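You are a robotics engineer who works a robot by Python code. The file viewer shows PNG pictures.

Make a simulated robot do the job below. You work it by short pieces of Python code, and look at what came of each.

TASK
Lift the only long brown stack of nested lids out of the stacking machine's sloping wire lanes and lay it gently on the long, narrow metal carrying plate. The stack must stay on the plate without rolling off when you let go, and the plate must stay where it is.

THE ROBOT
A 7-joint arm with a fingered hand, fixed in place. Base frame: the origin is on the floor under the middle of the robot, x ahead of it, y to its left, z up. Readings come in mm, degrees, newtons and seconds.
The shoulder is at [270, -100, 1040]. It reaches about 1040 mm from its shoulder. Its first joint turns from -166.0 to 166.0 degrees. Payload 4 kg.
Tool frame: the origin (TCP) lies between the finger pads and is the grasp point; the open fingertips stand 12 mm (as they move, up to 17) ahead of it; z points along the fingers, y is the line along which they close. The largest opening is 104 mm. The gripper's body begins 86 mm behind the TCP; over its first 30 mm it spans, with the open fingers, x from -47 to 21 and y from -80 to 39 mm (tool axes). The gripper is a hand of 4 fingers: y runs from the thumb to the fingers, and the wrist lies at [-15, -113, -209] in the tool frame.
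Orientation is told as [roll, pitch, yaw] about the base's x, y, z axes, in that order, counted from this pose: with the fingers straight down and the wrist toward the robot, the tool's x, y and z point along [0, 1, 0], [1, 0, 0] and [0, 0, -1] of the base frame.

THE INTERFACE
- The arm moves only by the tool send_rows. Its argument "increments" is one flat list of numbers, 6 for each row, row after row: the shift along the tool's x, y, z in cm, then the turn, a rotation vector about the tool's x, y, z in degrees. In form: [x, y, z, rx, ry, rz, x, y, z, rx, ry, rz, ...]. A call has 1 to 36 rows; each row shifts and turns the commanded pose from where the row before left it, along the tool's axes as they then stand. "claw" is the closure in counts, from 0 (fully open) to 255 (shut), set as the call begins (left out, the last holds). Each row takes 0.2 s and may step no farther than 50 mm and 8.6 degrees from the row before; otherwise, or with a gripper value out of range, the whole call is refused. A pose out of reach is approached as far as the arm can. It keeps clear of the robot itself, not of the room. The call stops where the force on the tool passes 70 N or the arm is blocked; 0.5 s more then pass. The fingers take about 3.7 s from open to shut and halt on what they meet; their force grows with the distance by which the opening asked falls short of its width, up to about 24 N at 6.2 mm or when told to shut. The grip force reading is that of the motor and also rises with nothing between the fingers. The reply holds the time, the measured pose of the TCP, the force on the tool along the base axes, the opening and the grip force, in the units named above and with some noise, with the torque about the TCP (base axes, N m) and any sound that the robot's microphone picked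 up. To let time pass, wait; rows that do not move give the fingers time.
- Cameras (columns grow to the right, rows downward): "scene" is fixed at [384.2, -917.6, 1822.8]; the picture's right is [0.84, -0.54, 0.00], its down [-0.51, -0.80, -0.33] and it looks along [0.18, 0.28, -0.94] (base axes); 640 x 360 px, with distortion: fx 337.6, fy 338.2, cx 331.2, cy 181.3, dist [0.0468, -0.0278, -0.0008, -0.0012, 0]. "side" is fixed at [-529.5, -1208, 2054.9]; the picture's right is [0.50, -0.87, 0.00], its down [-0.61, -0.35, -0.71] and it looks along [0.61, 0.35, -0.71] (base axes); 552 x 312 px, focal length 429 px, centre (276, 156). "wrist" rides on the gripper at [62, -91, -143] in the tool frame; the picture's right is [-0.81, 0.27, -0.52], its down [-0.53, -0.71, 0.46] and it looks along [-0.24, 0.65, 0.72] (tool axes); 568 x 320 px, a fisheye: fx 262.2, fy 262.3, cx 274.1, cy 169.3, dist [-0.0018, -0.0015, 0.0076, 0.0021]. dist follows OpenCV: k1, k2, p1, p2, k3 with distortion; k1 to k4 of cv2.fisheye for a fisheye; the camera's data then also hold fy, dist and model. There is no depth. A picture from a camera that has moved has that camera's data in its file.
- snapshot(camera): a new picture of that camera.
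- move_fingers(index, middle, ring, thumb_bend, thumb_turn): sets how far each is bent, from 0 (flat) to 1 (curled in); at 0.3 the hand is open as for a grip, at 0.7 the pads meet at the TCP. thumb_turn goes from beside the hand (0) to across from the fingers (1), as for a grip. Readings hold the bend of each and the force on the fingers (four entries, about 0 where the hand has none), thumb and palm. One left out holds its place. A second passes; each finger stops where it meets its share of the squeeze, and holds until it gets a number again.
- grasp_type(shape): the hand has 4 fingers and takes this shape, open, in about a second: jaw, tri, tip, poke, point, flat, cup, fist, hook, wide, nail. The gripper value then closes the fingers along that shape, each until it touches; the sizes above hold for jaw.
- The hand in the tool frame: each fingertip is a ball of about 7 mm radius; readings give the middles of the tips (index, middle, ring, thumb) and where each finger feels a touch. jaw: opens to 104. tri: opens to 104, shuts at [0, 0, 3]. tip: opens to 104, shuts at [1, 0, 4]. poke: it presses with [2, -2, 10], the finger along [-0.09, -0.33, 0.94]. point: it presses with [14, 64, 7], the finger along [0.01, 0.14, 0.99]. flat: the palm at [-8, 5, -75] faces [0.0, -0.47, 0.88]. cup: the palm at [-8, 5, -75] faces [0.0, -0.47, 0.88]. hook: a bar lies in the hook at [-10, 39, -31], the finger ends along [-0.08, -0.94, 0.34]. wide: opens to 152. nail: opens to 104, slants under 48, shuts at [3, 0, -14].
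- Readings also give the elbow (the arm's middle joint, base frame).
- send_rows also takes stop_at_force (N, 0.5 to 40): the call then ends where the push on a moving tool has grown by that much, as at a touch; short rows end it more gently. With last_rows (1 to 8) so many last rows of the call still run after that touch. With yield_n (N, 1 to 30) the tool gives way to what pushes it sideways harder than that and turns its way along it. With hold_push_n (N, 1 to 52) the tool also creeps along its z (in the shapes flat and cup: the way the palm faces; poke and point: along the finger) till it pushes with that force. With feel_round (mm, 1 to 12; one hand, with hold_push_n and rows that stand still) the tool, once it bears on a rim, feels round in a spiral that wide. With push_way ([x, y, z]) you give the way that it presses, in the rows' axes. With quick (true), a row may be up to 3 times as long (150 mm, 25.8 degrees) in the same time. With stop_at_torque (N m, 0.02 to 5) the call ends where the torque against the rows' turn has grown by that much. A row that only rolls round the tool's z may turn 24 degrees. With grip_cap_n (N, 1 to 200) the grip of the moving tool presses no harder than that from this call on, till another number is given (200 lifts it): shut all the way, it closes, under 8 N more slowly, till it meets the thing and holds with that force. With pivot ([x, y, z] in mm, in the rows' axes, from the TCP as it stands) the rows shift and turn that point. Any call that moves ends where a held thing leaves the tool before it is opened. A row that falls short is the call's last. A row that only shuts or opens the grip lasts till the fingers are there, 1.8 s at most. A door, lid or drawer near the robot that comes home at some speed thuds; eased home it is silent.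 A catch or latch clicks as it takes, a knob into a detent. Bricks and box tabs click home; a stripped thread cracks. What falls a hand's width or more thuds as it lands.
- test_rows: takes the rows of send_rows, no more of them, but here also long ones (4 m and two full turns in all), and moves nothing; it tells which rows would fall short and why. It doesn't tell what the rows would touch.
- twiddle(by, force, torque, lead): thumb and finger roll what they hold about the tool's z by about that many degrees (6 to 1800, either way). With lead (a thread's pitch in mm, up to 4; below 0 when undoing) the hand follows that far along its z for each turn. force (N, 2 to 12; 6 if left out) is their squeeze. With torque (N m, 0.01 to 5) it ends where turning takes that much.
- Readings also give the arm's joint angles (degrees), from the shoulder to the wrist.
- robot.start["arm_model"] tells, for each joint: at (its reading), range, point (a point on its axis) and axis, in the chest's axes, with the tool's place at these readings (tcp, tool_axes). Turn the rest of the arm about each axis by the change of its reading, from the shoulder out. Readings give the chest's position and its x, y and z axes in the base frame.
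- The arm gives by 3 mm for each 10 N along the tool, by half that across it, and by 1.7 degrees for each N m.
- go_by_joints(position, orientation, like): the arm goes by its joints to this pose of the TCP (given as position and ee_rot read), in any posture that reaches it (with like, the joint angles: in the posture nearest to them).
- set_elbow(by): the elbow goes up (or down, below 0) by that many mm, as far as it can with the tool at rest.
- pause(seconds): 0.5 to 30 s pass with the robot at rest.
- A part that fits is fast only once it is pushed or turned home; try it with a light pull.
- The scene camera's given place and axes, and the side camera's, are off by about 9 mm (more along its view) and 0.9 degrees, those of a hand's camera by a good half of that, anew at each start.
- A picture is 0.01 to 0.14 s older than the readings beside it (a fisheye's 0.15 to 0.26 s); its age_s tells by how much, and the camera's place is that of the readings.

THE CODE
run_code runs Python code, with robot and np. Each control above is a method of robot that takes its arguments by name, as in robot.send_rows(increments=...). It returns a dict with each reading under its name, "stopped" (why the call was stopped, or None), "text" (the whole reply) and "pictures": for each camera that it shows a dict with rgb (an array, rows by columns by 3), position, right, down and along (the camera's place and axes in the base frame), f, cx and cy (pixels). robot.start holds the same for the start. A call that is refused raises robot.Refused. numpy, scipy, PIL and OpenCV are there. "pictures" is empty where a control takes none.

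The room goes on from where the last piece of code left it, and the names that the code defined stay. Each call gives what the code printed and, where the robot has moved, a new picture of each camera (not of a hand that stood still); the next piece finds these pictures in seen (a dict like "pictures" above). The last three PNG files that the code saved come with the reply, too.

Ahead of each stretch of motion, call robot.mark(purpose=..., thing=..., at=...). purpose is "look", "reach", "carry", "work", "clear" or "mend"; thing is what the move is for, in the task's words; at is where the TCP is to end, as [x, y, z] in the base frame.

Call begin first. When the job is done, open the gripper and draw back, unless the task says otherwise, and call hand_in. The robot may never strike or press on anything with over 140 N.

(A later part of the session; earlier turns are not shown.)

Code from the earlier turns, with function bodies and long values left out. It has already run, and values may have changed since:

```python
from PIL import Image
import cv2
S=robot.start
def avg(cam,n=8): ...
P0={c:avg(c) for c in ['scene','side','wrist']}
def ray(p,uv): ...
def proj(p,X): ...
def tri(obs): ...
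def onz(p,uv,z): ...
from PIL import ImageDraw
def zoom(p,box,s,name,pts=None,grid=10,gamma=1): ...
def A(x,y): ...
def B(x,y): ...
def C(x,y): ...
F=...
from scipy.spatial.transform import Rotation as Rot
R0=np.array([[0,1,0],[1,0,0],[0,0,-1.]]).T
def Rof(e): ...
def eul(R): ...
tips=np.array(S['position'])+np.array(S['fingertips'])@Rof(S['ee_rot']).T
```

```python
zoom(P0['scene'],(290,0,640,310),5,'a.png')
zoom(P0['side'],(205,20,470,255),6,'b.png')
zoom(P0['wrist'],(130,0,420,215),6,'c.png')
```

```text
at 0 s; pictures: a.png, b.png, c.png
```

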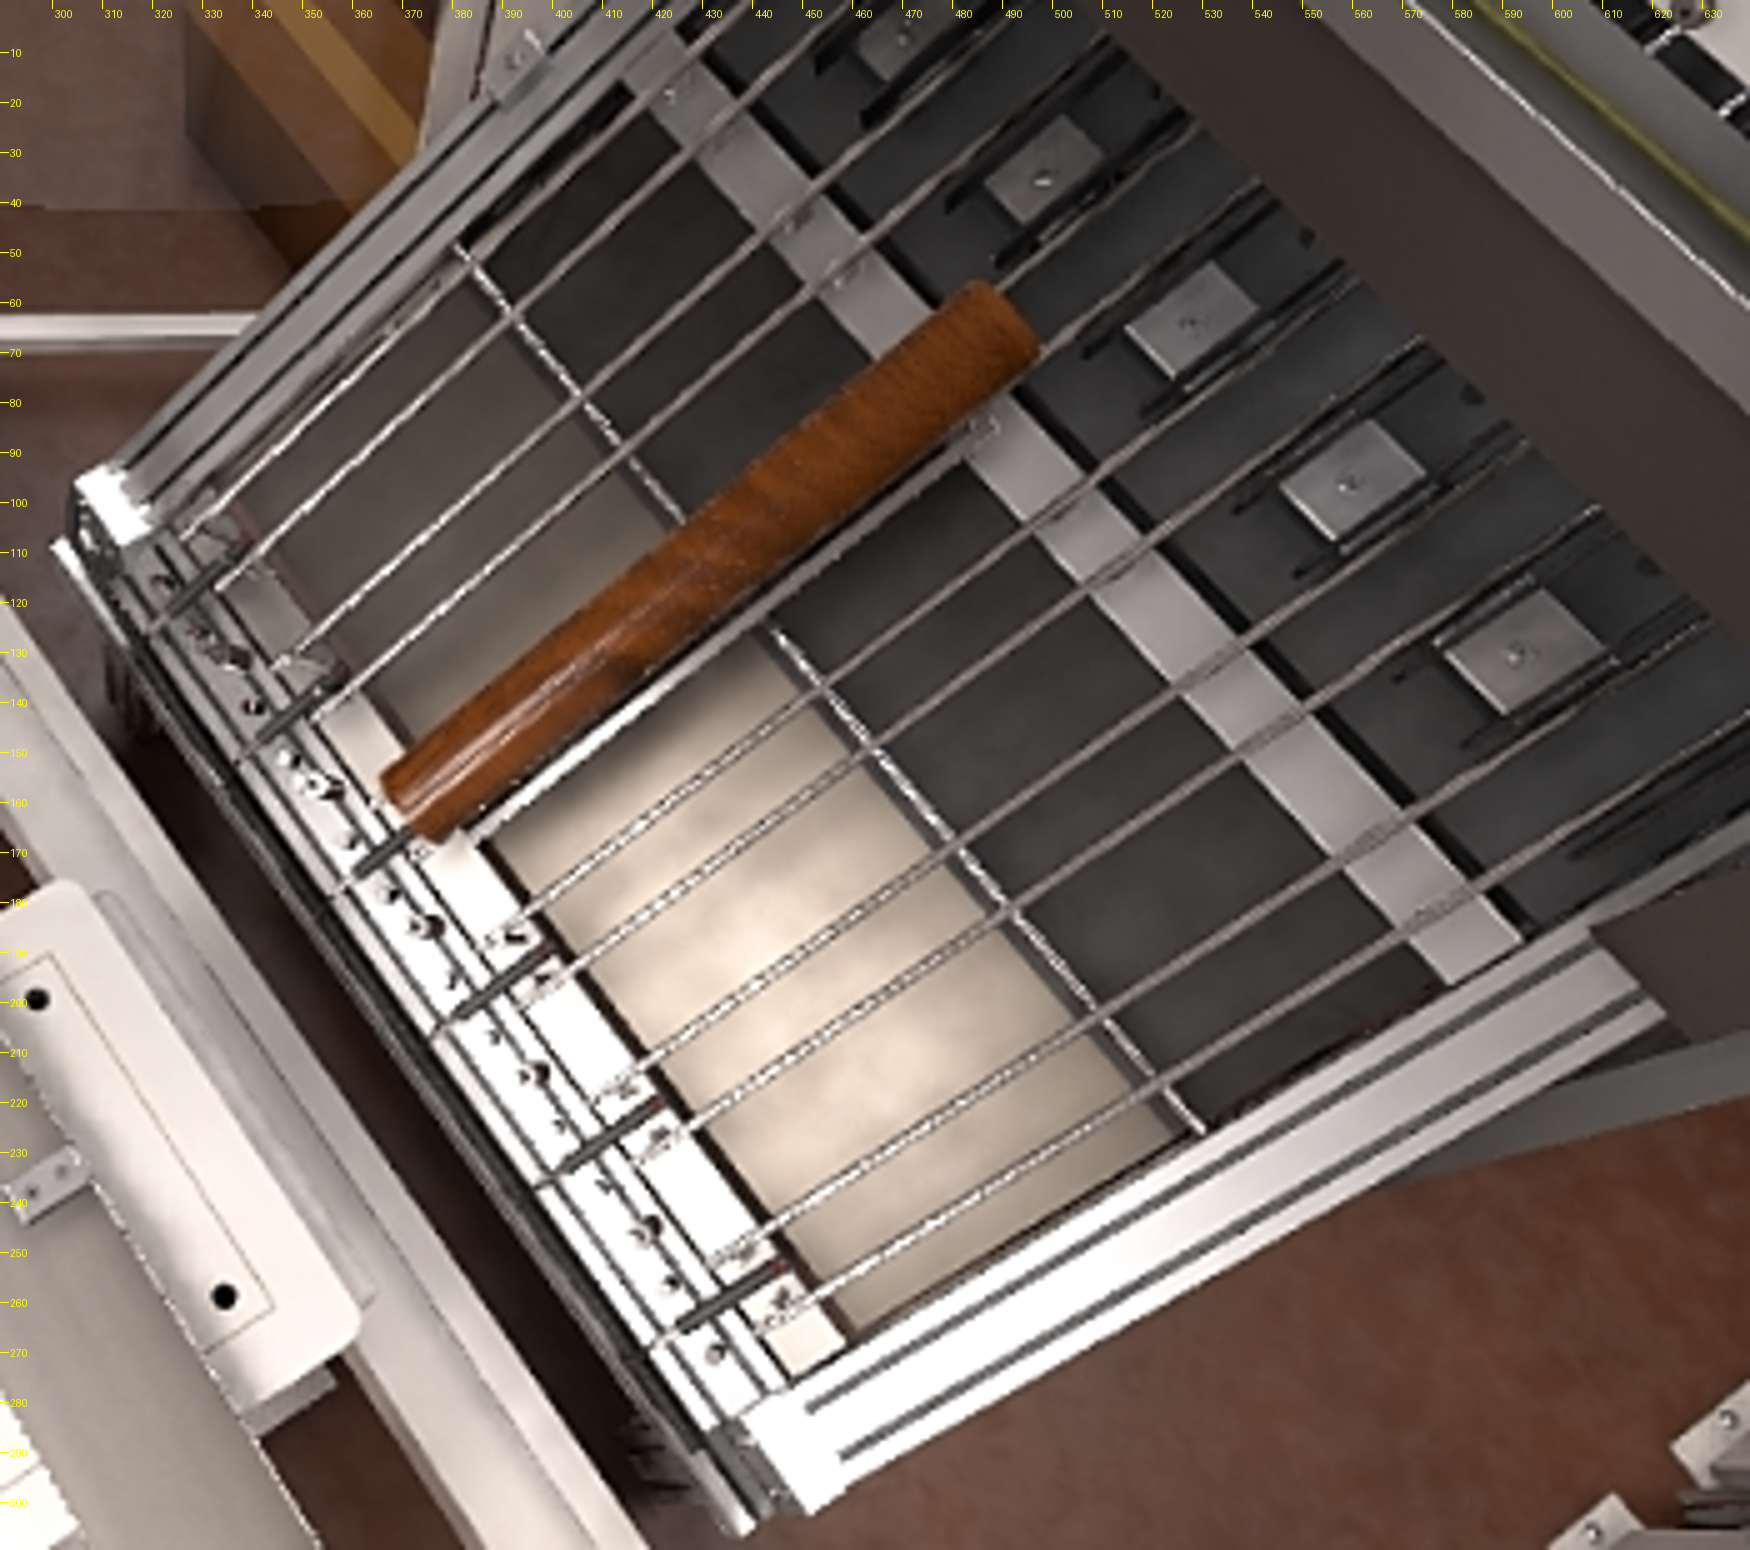

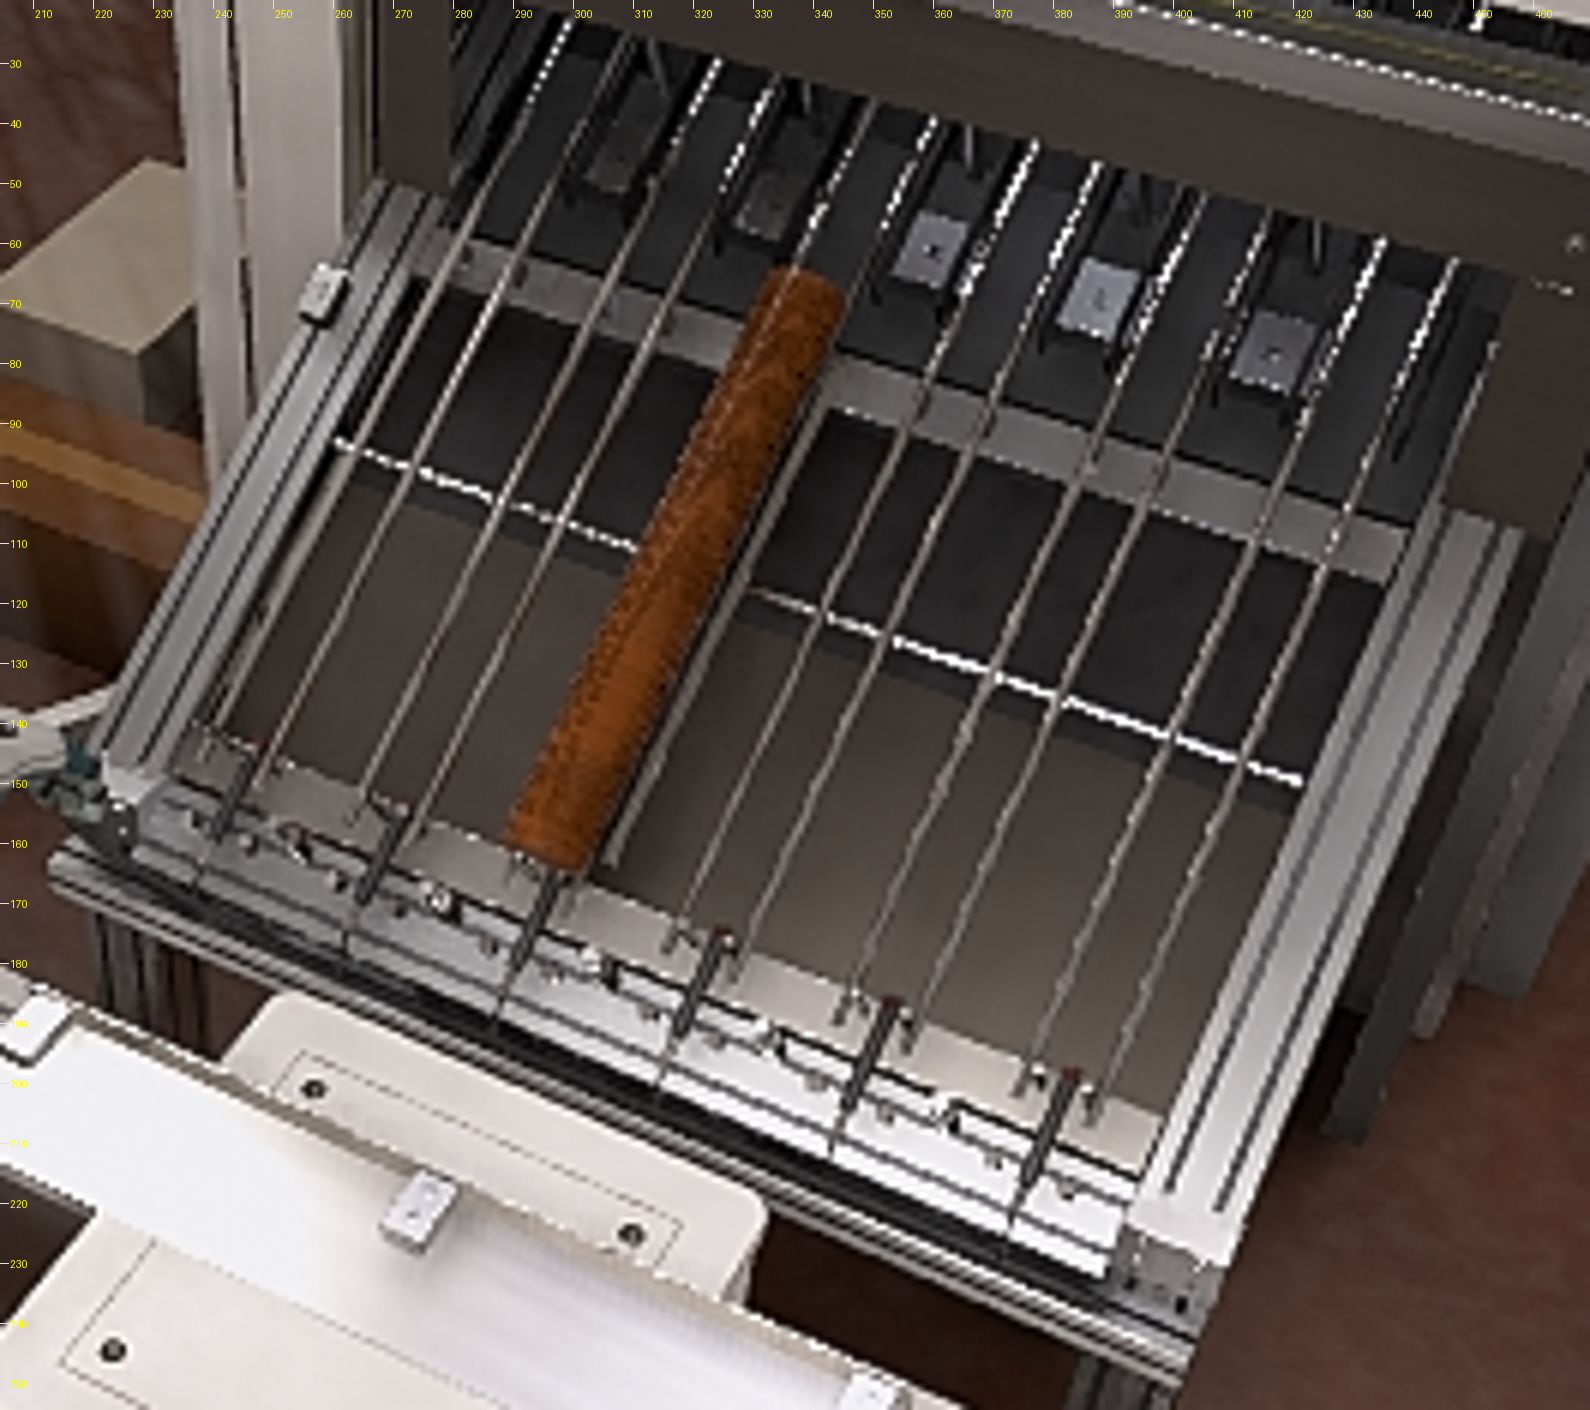

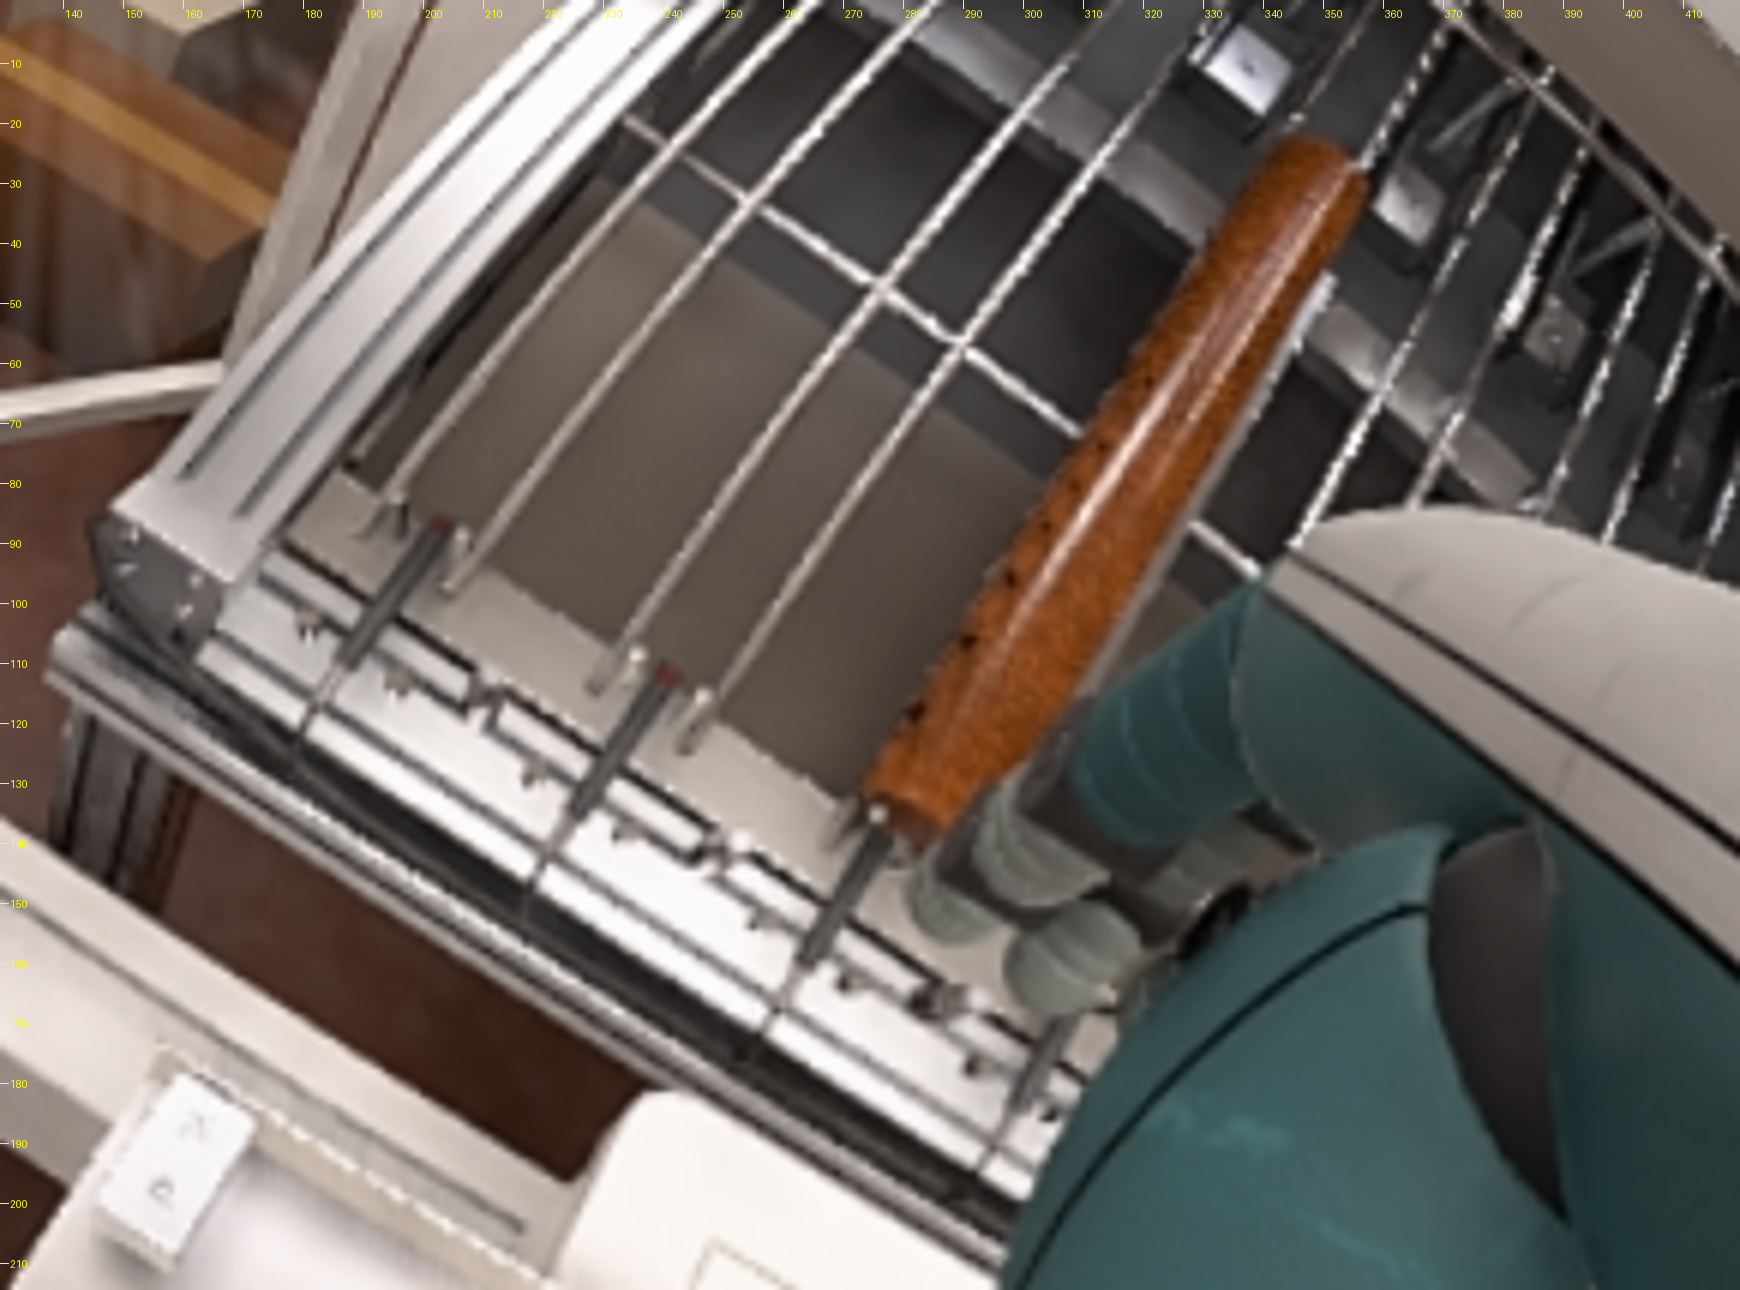

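```python
from scipy.optimize import least_squares
def A2(x,y): return (290+x/5-.5,0+y/5-.5)
def B2(x,y): return (205+x/6-.5,20+y/6-.5)
def C2(x,y): return (130+x/6-.5,0+y/6-.5)
F.update({
'red1':dict(scene=A2(243,546),side=B2(257,743),wrist=C2(440,524)),
'red2':dict(scene=A2(340,670),side=B2(405,800),wrist=C2(668,673)),
'red4':dict(scene=A2(545,950),side=B2(722,932)),
'red5':dict(scene=A2(658,1103),side=B2(892,1003)),
'red6':dict(scene=A2(780,1267),side=B2(1072,1075)),
'pad2':dict(scene=A2(1044,178),side=B2(773,203),wrist=C2(1250,66)),
'pad3':dict(scene=A2(1190,323),side=B2(933,250),wrist=C2(1410,205)),
'pad4':dict(scene=A2(1348,483),side=B2(1100,300),wrist=C2(1556,337)),
'pad5':dict(scene=A2(1518,655),side=B2(1273,352)),
'sens2b':dict(scene=A2(258,741),side=B2(362,903),wrist=C2(578,812)),
'sens3b':dict(scene=A2(357,873),side=B2(516,967),wrist=C2(806,964)),
'sens4b':dict(scene=A2(459,1016),side=B2(680,1035),wrist=C2(1016,1108)),
'slotL1':dict(scene=A2(133,480),side=B2(116,748),wrist=C2(184,478)),
'slotL2':dict(scene=A2(151,507),side=B2(146,758),wrist=C2(238,517)),
'slotR1':dict(scene=A2(807,1410),side=B2(1169,1190)),
'slotR2':dict(scene=A2(841,1457),side=B2(1218,1210)),
})
def adj(p,v):
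    q=dict(p); M=Rot.from_rotvec(v[3:6],degrees=True).as_matrix()
    B_=np.stack([p['right'],p['down'],p['along']],1)
    q['position']=p['position']+B_@v[:3]; B_=B_@M
    q['right'],q['down'],q['along']=B_.T; return q
ctrl=[('scene',tips[3],(191,178.3),1.2),('side',tips[3],(194,172.3),1.0),('side',tips[2],(219.8,154.6),1.0),('side',tips[1],(216.3,153.7),1.0),('scene',tips[2],(234.7,164),1.5)]
cams=['scene','side','wrist']
names=list(F)
X0=np.array([tri([(P0[c],uv) for c,uv in F[k].items()])[0] for k in names])
flat=[['scr_far_l','scr_far_r','scr_near_l','scr_near_r'],['rect_far_l','rect_far_r','rect_near_l','rect_near_r'],['red1','red2','red4','red5','red6'],['pad2','pad3','pad4','pad5'],['slotL1','slotL2','slotR1','slotR2']]
def res(x):
    Q={c:adj(P0[c],x[6*i:6*i+6]) for i,c in enumerate(cams)}
    X=x[18:].reshape(-1,3); r=[]
    for i,c in enumerate(cams):
        s=.55 if c=='wrist' else 1
        r+=list(x[6*i:6*i+6]/(np.array([5,5,8,.55,.55,.55])*s))
        idx=[j for j,k in enumerate(names) if c in F[k]]
        r+=list(((proj(Q[c],X[idx])-np.array([F[names[j]][c] for j in idx]))/.4).ravel())
    for c,Xc,uv,s in ctrl: r+=list((proj(Q[c],Xc)[0]-uv)/s)
    for g in flat:
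        z=np.array([X[names.index(k),2] for k in g]); r+=list((z-z.mean())/.5)
    return np.array(r)
o=least_squares(res,np.r_[np.zeros(18),X0.ravel()],loss='soft_l1')
print(o.x[:18].reshape(3,6).round(2),o.cost)
Q={c:adj(P0[c],o.x[6*i:6*i+6]) for i,c in enumerate(cams)}
XX=dict(zip(names,o.x[18:].reshape(-1,3)))
for k in names: print(k,XX[k].round(1),tri([(Q[c],uv) for c,uv in F[k].items()])[1])
```

```text
[[-0.47  3.71  2.44 -0.34  0.01  0.2 ]
 [ 4.15 -2.85 -1.32  0.19  0.17 -0.22]
 [-2.62  6.1   4.36 -0.18  0.54 -0.03]] 36.05083861976283
scr_far_l [ 460.8 -556.2  602.7] [0.2, 0.2, 0.2]
scr_far_r [ 461.  -813.5  602.6] [0.7, 0.7, 0.9]
scr_near_l [ 204.8 -557.1  602.7] [0.3, 0.3]
scr_near_r [ 205.8 -814.3  602.6] [0.1, 0.1]
pl_near_l [ 295.8 -330.6  603.6] [1.1, 1.5, 0.4]
pl_near_r [  297.6 -1035.3   603.8] [0.2, 0.2]
rim_l [ 427.7 -331.5  622.9] [1.9, 3.3, 2.2]
rim_r [  427.7 -1032.8   626.3] [1.0, 1.0]
bl_l_s1 [ 383.6 -355.8  626.1] [1.1, 1.1]
bl_l_s2 [ 408.5 -354.7  625.7] [0.4, 0.4]
bl_m_s1 [ 384.7 -683.6  628.5] [0.1, 0.1]
bl_m_s2 [ 409.7 -681.9  626.7] [0.1, 0.1]
bl_r_s1 [  386.  -1009.7   624. ] [1.6, 2.6, 3.8]
bl_r_s2 [  408.5 -1012.4   621.1] [2.7, 1.3, 1.8]
rect_far_l [ 487.6 -530.9  602.4] [0.2, 0.1, 0.1]
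rect_far_r [ 487.5 -840.1  602.2] [1.5, 0.4, 1.2]
rect_near_l [ 179.2 -532.2  602.3] [0.4, 0.4]
rect_near_r [ 180.4 -840.8  602.2] [0.1, 0.1]
red1 [ 836.8 -263.5  502.2] [1.7, 0.9, 0.8]
red2 [ 839.8 -413.1  502.2] [0.4, 1.0, 0.9]
red4 [ 838.6 -714.2  502.2] [0.2, 0.2]
red5 [ 838.  -864.7  502.2] [0.1, 0.1]
red6 [  838.5 -1015.5   502.2] [0.0, 0.0]
pad2 [1357.4 -490.7  841. ] [2.8, 2.2, 0.6]
pad3 [1357.3 -640.5  841.1] [1.2, 2.0, 3.0]
pad4 [1356.3 -790.8  841.1] [1.0, 0.9, 1.7]
pad5 [1355.8 -939.4  841.1] [0.7, 0.7]
sens2b [ 756.6 -415.1  457.7] [2.0, 3.2, 2.3]
sens3b [ 760.8 -564.2  453.1] [1.6, 1.9, 1.0]
sens4b [ 762.4 -714.7  448.7] [1.6, 1.9, 0.5]
slotL1 [ 803.5 -126.7  459.5] [2.7, 3.0, 3.6]
slotL2 [ 801.  -163.9  459.5] [1.1, 3.8, 2.9]
slotR1 [  802.8 -1114.    459.5] [0.5, 0.5]
slotR2 [  802.8 -1153.6   459.5] [0.1, 0.1]
at 0 s; pictures: none, as the robot has not moved
```

```python
def A1(x,y): return (340+x/7-.5,35+y/7-.5)
def B1(x,y): return (255+x/8-.5,50+y/8-.5)
def C1(x,y): return (215+x/6-.5,5+y/6-.5)
def contour(p,seed,s=4):
    im=cv2.resize(p['rgb'],None,fx=s,fy=s,interpolation=cv2.INTER_CUBIC).astype(float)
    m=((im[...,0]-im[...,2])>42)&(im[...,0]>1.32*im[...,1])
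    m=cv2.morphologyEx(m.astype(np.uint8),cv2.MORPH_CLOSE,cv2.getStructuringElement(cv2.MORPH_ELLIPSE,(25,25)))
    n,l=cv2.connectedComponents(m)
    m=(l==l[int(seed[1]*s),int(seed[0]*s)]).astype(np.uint8)
    c=max(cv2.findContours(m,cv2.RETR_EXTERNAL,cv2.CHAIN_APPROX_NONE)[0],key=len)[:,0]
    return (c+.5)/s-.5
CT={'scene':contour(P0['scene'],(460,85)),'side':contour(P0['side'],(315,120)),'wrist':contour(P0['wrist'],(305,105))}
RY={c:np.array([ray(Q[c],uv)[1] for uv in CT[c][::4]]) for c in CT}
def cylres(x,RYs):
    a=x[:3];b=x[3:6];r=x[6];u=(b-a);L=np.linalg.norm(u);u=u/L;out=[]
    for o_,D in RYs:
        w=o_-a; wp=w-(w@u)*u; Dp=D-np.outer(D@u,u)
        t0=-(Dp@wp)/np.sum(Dp*Dp,1)
        T=t0[:,None]+np.linspace(-90,90,181)[None]
        Pp=w+T[...,None]*D[:,None]
        h=Pp@u; rr=np.linalg.norm(Pp-h[...,None]*u,axis=2)-r; hh=np.abs(h-L/2)-L/2
        sd=np.where((rr>0)&(hh>0),np.hypot(rr,hh),np.maximum(rr,hh))
        out.append(sd.min(1))
    return np.concatenate(out)
o2=least_squares(cylres,[840,-564,500,1230,-564,800,32],args=([(Q[c]['position'],RY[c]) for c in RY],),loss='cauchy',f_scale=1.5,diff_step=1e-4)
cy=o2.x;print(cy.round(1),np.linalg.norm(cy[3:6]-cy[:3]),np.degrees(np.arctan2(cy[5]-cy[2],cy[3]-cy[0])),np.std(o2.fun))
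def line(obs):
    N=[];d=[]
    for c,(u1,u2) in obs.items():
        o_,d1=ray(Q[c],u1);_,d2=ray(Q[c],u2);n=np.cross(d1,d2);n/=np.linalg.norm(n);N.append(n);d.append(n@o_)
    N=np.array(N);d=np.array(d);out=[]
    for x in (870,1030,1200):
        s,r,_,_=np.linalg.lstsq(N[:,1:],d-N[:,0]*x,rcond=None);out.append([x,*s,*np.sqrt(r)])
    return np.array(out).round(1)
print('w2a',line(dict(scene=(A1(100,641),A1(700,100)),side=(B1(90,795),B1(400,150)),wrist=(C1(135,580),C1(530,62)))))
print('w2b',line(dict(scene=(A1(150,712),A1(770,178)),side=(B1(170,840),B1(470,205)),wrist=(C1(230,640),C1(590,130)))))
print('w4a',line(dict(scene=(A1(400,1022),A1(1100,487)),side=(B1(520,965),B1(795,345)),wrist=(C1(795,505),C1(905,300)))))
print('w4b',line(dict(scene=(A1(455,1105),A1(1170,578)),side=(B1(605,1000),B1(885,370)),wrist=(C1(905,470),C1(970,335)))))
print('bar',line(dict(scene=(A1(350,893),A1(980,393)),side=(B1(425,880),B1(690,310)),wrist=(C1(590,625),C1(800,280)))))
for c,n,b,s in zip(cams,'abc',[(340,35,530,200),(255,50,375,200),(215,5,385,185)],[5,5,5]): zoom(P0[c],b,s,n+'.png',CT[c][::12])
```

```text
[ 802.8 -562.8  551.6 1266.3 -565.2  829.5   33.7] 540.444334759888 30.939375665385214 2.3689181969169923
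w2a [[ 870.  -383.9  552.1    3.3]
 [1030.  -385.2  655.3    3.4]
 [1200.  -386.5  764.8    3.6]]
w2b [[ 8.700e+02 -4.438e+02  5.531e+02  1.100e+00]
 [ 1.030e+03 -4.440e+02  6.512e+02  6.000e-01]
 [ 1.200e+03 -4.442e+02  7.555e+02  2.400e+00]]
w4a [[ 8.700e+02 -6.857e+02  5.534e+02  1.100e+00]
 [ 1.030e+03 -6.854e+02  6.546e+02  8.000e-01]
 [ 1.200e+03 -6.850e+02  7.622e+02  2.900e+00]]
w4b [[ 8.700e+02 -7.436e+02  5.583e+02  1.800e+00]
 [ 1.030e+03 -7.432e+02  6.549e+02  1.000e-01]
 [ 1.200e+03 -7.427e+02  7.576e+02  1.800e+00]]
bar [[ 8.700e+02 -6.089e+02  5.557e+02  1.400e+00]
 [ 1.030e+03 -6.104e+02  6.581e+02  8.000e-01]
 [ 1.200e+03 -6.120e+02  7.669e+02  1.000e-01]]
at 0 s; pictures: a.png, b.png, c.png
```

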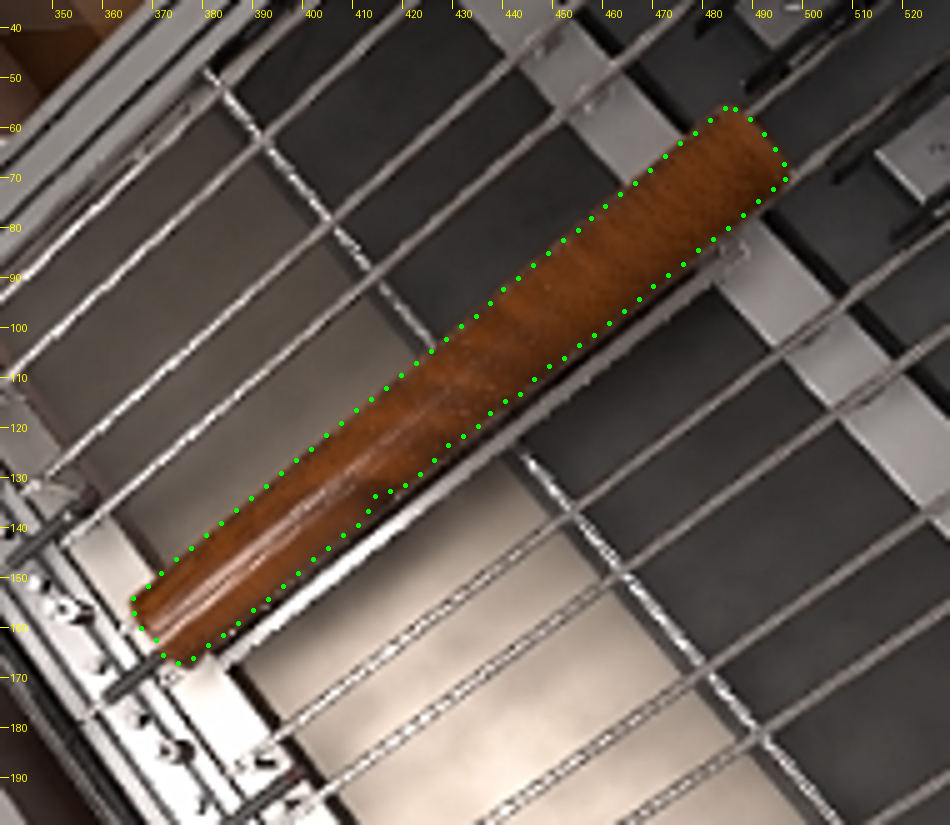

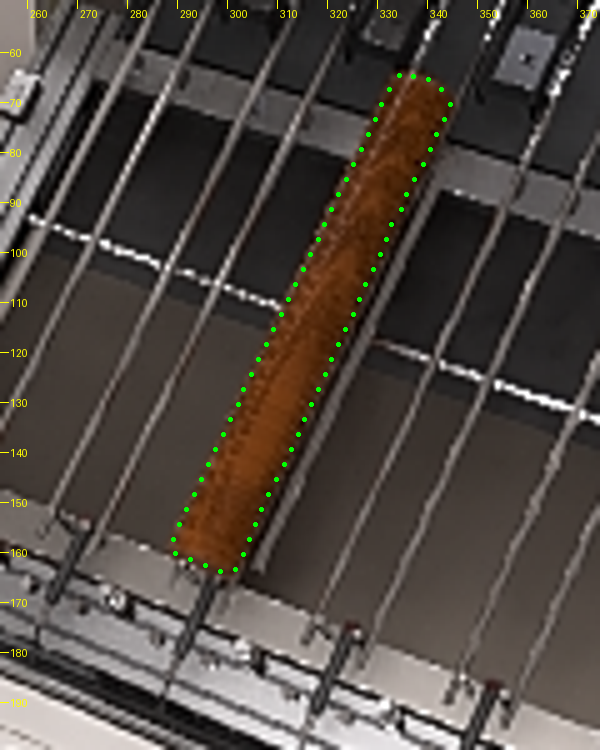

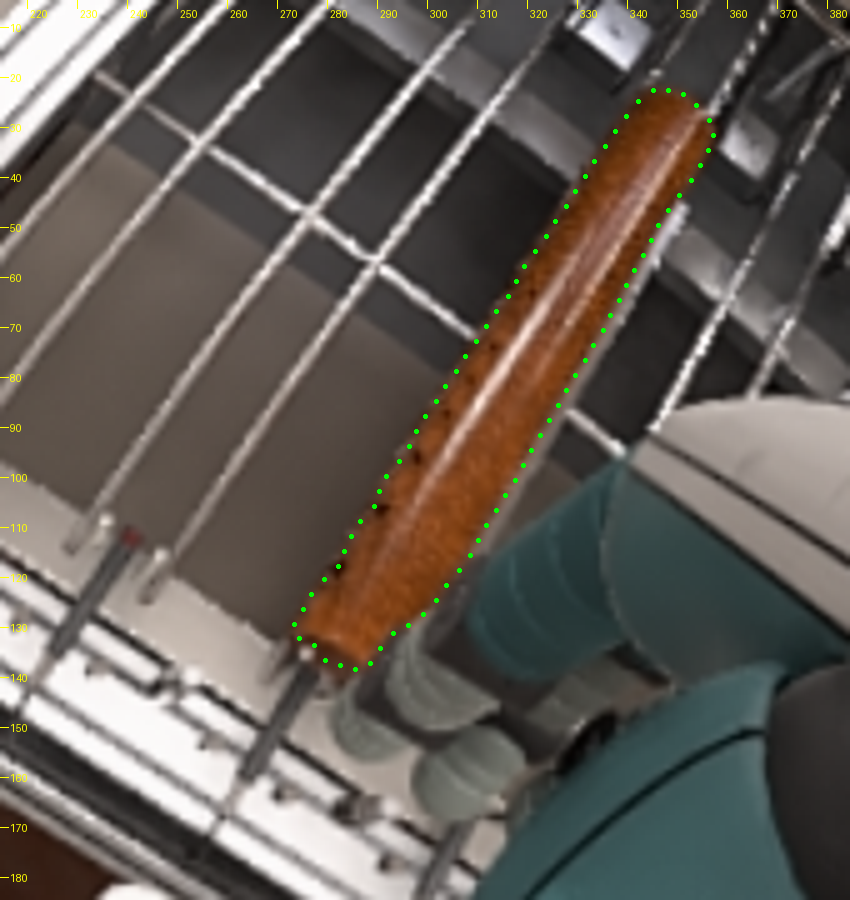

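```python
from scipy.spatial.transform import Slerp
from scipy.interpolate import CubicSpline
def rows(p0,Ra,poses):
    out=[];p=np.array(p0,float);R=Ra
    for q,Rq in poses:
        out+=list(R.T@(np.array(q)-p)/10)+list(Rot.from_matrix(R.T@Rq).as_rotvec(degrees=True));p=np.array(q,float);R=Rq
    return [float(v) for v in out]
def sm(t): t=np.clip(t,0,1);return t*t*(3-2*t)
def bez(P,t):
    P=[np.array(p,float) for p in P]
    while len(P)>1: P=[a+(b-a)*t for a,b in zip(P,P[1:])]
    return P[0]
def slerp(Ra,Rb,t): return Ra@Rot.from_rotvec(Rot.from_matrix(Ra.T@Rb).as_rotvec()*t).as_matrix()
def chk(inc):
    a=np.array(inc).reshape(-1,6);print(len(a),'rows, max',np.linalg.norm(a[:,:3],axis=1).max().round(2),np.linalg.norm(a[:,3:],axis=1).max().round(2))
def Rgr(sl):
    s,c=np.sin(np.radians(sl)),np.cos(np.radians(sl));return np.array([[c,0,s],[0,-1,0],[s,0,-c]]).T
Rg=Rgr(31.6);G=np.array([1035.,-564,689]);pre=G-110*Rg[:,2]
p0=np.array(S['position']);Rs=Rof(S['ee_rot'])
N=24
path=[(bez([p0,p0+[230,-60,10],pre-90*Rg[:,2]+[-30,0,0],pre],sm(t)*.75+.25*t),slerp(Rs,Rg,sm(t))) for t in np.arange(1,N+1)/N]
inc=rows(p0,Rs,path);chk(inc);print(eul(Rg),pre)
print(robot.test_rows(increments=rows(p0,Rs,path+[(G,Rg),(pre,Rg),(np.array([650,-650,830]),slerp(Rg,R0,.55)),(np.array([335,-720,720]),R0),(np.array([335,-720,636]),R0)]))['text'])
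# beam over the lanes, robot's table corner
print(tri([(Q['scene'],(217,119)),(Q['side'],(186,149)),(Q['wrist'],(110,81))]))
print(tri([(Q['scene'],(190,189)),(Q['side'],(154.5,240))]),tri([(Q['scene'],(153,148)),(Q['side'],(144,183))]))
for c,uv in (('scene',(A2(1150,70),A2(1700,600))),('side',(B2(700,50),B2(1450,257)))):
    o_,d1=ray(Q[c],uv[0]);_,d2=ray(Q[c],uv[1]);n=np.cross(d1,d2);n/=np.linalg.norm(n);print(c,n,n@o_)
```

```text
24 rows, max 4.87 5.88
[ 31.6   0.  -90. ] [ 977.36155034 -564.          782.68996276]
every row is in reach
fingertips at the last pose, as now bent (base frame): [[392.0, -714.0, 635.0], [393.0, -731.0, 635.0], [393.0, -748.0, 639.0], [275.0, -720.0, 636.0]]
(array([ 369.05513317, -267.71030687,  858.43366025]), [2.9, 15.7, 13.7])
(array([ 124.8752343 , -252.41844792,  507.23866838]), [4.6, 4.6]) (array([ 155.56275098, -252.71632869,  851.1910303 ]), [3.7, 3.7])
scene [-0.66439176  0.0021071  -0.74738153] -1615.6672001217746
side [-5.01608585e-01  4.91467330e-05 -8.65094692e-01] -1516.194997394602
at 0 s; pictures: scene, wrist, side
```

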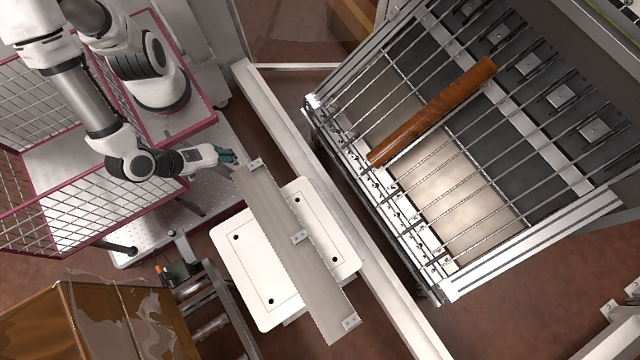

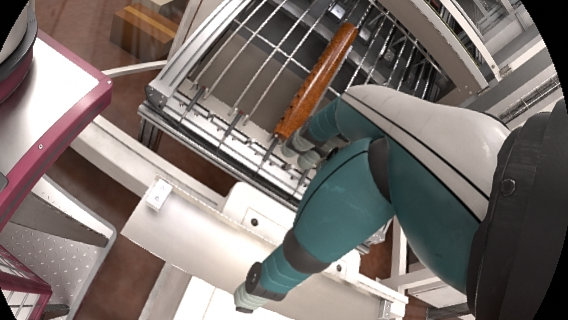

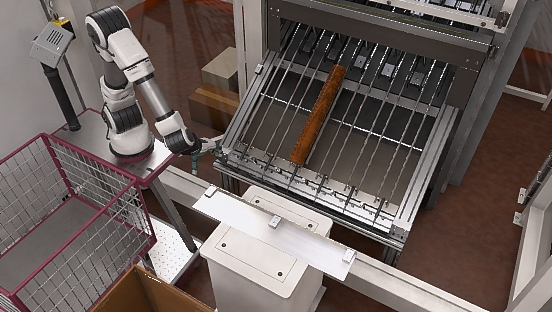

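```python
robot.mark(purpose='reach',thing='long brown stack of nested lids',at=[float(v) for v in G])
r=robot.send_rows(increments=inc,claw=0);print(r['text'])
cmd=(pre.copy(),Rg.copy())
```

```text
time_s: 6.0
position: [976.1, -564.3, 786.3]
ee_rot: [31.6, 0.0, -90.1]
ft_force: [0.1, 0.4, 0.2]
moment: [-0.03, 0.01, 0.0]
finger_gap: 103.7
finger_force: 0.0
shape: jaw
bend: [0.3, 0.3, 0.3, 0.3, 0.97]
finger forces: [0.0, 0.0, 0.0, 0.0, 0.0, 0.0]
fingertips: [[5.7, 58.4, 3.1], [-12.6, 59.0, 3.9], [-27.9, 59.6, 0.4], [0.4, -59.0, 1.2]]
joint angles: [15.3, 65.1, -27.8, 75.1, 153.7, -2.2, -71.6]
elbow: [649.9, -224.4, 1185.8]
joints allow a turn about the tool's z of: [70.0, -150.0]
chest position: [272.1, -1.0, 1038.4]
chest axes: [[1.0, 0.0, -0.002], [0.0, 1.0, 0.0016], [0.002, -0.0016, 1.0]]
at 6 s; pictures: scene, wrist, side
```

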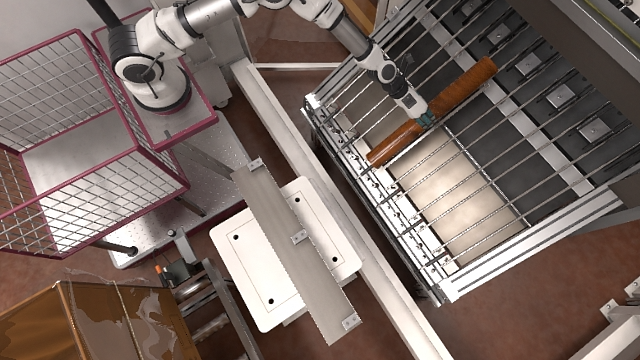

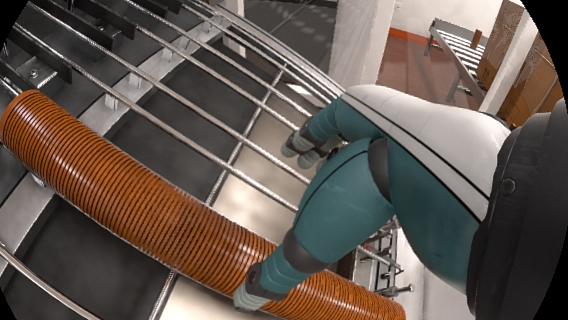

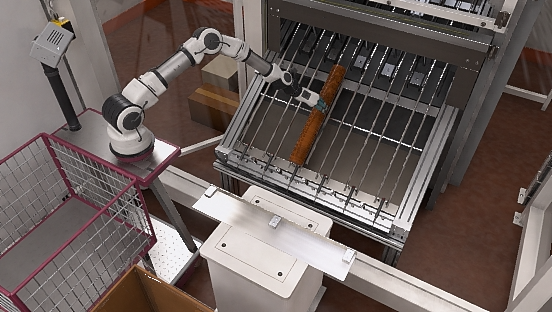

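```python
P1={c:avg(c,6) for c in cams}
W1=adj(P1['wrist'],o.x[12:18])
def cylpts(cy,n=24):
    a=cy[:3];b=cy[3:6];u=(b-a)/np.linalg.norm(b-a);e1=np.cross(u,[0,0,1]);e1/=np.linalg.norm(e1);e2=np.cross(u,e1)
    return np.array([a+(b-a)*t+cy[6]*(np.cos(h)*e1+np.sin(h)*e2) for t in (0,.25,.5,.75,1) for h in np.linspace(0,2*np.pi,n,endpoint=False)])
zoom(W1,(0,0,568,320),3,'a.png',proj(W1,np.r_[cylpts(cy),[XX[k] for k in ('pad3','pad4','pad5','red4','red5','red6')]]),grid=20)
tips1=np.array(r['position'])+np.array(r['fingertips'])@Rof(r['ee_rot']).T
zoom(P1['scene'],(380,80,470,150),12,'b.png',proj(Q['scene'],tips1))
zoom(P1['side'],(275,70,355,130),12,'c.png',proj(Q['side'],tips1))
```

```text
at 6 s; pictures: a.png, b.png, c.png
```

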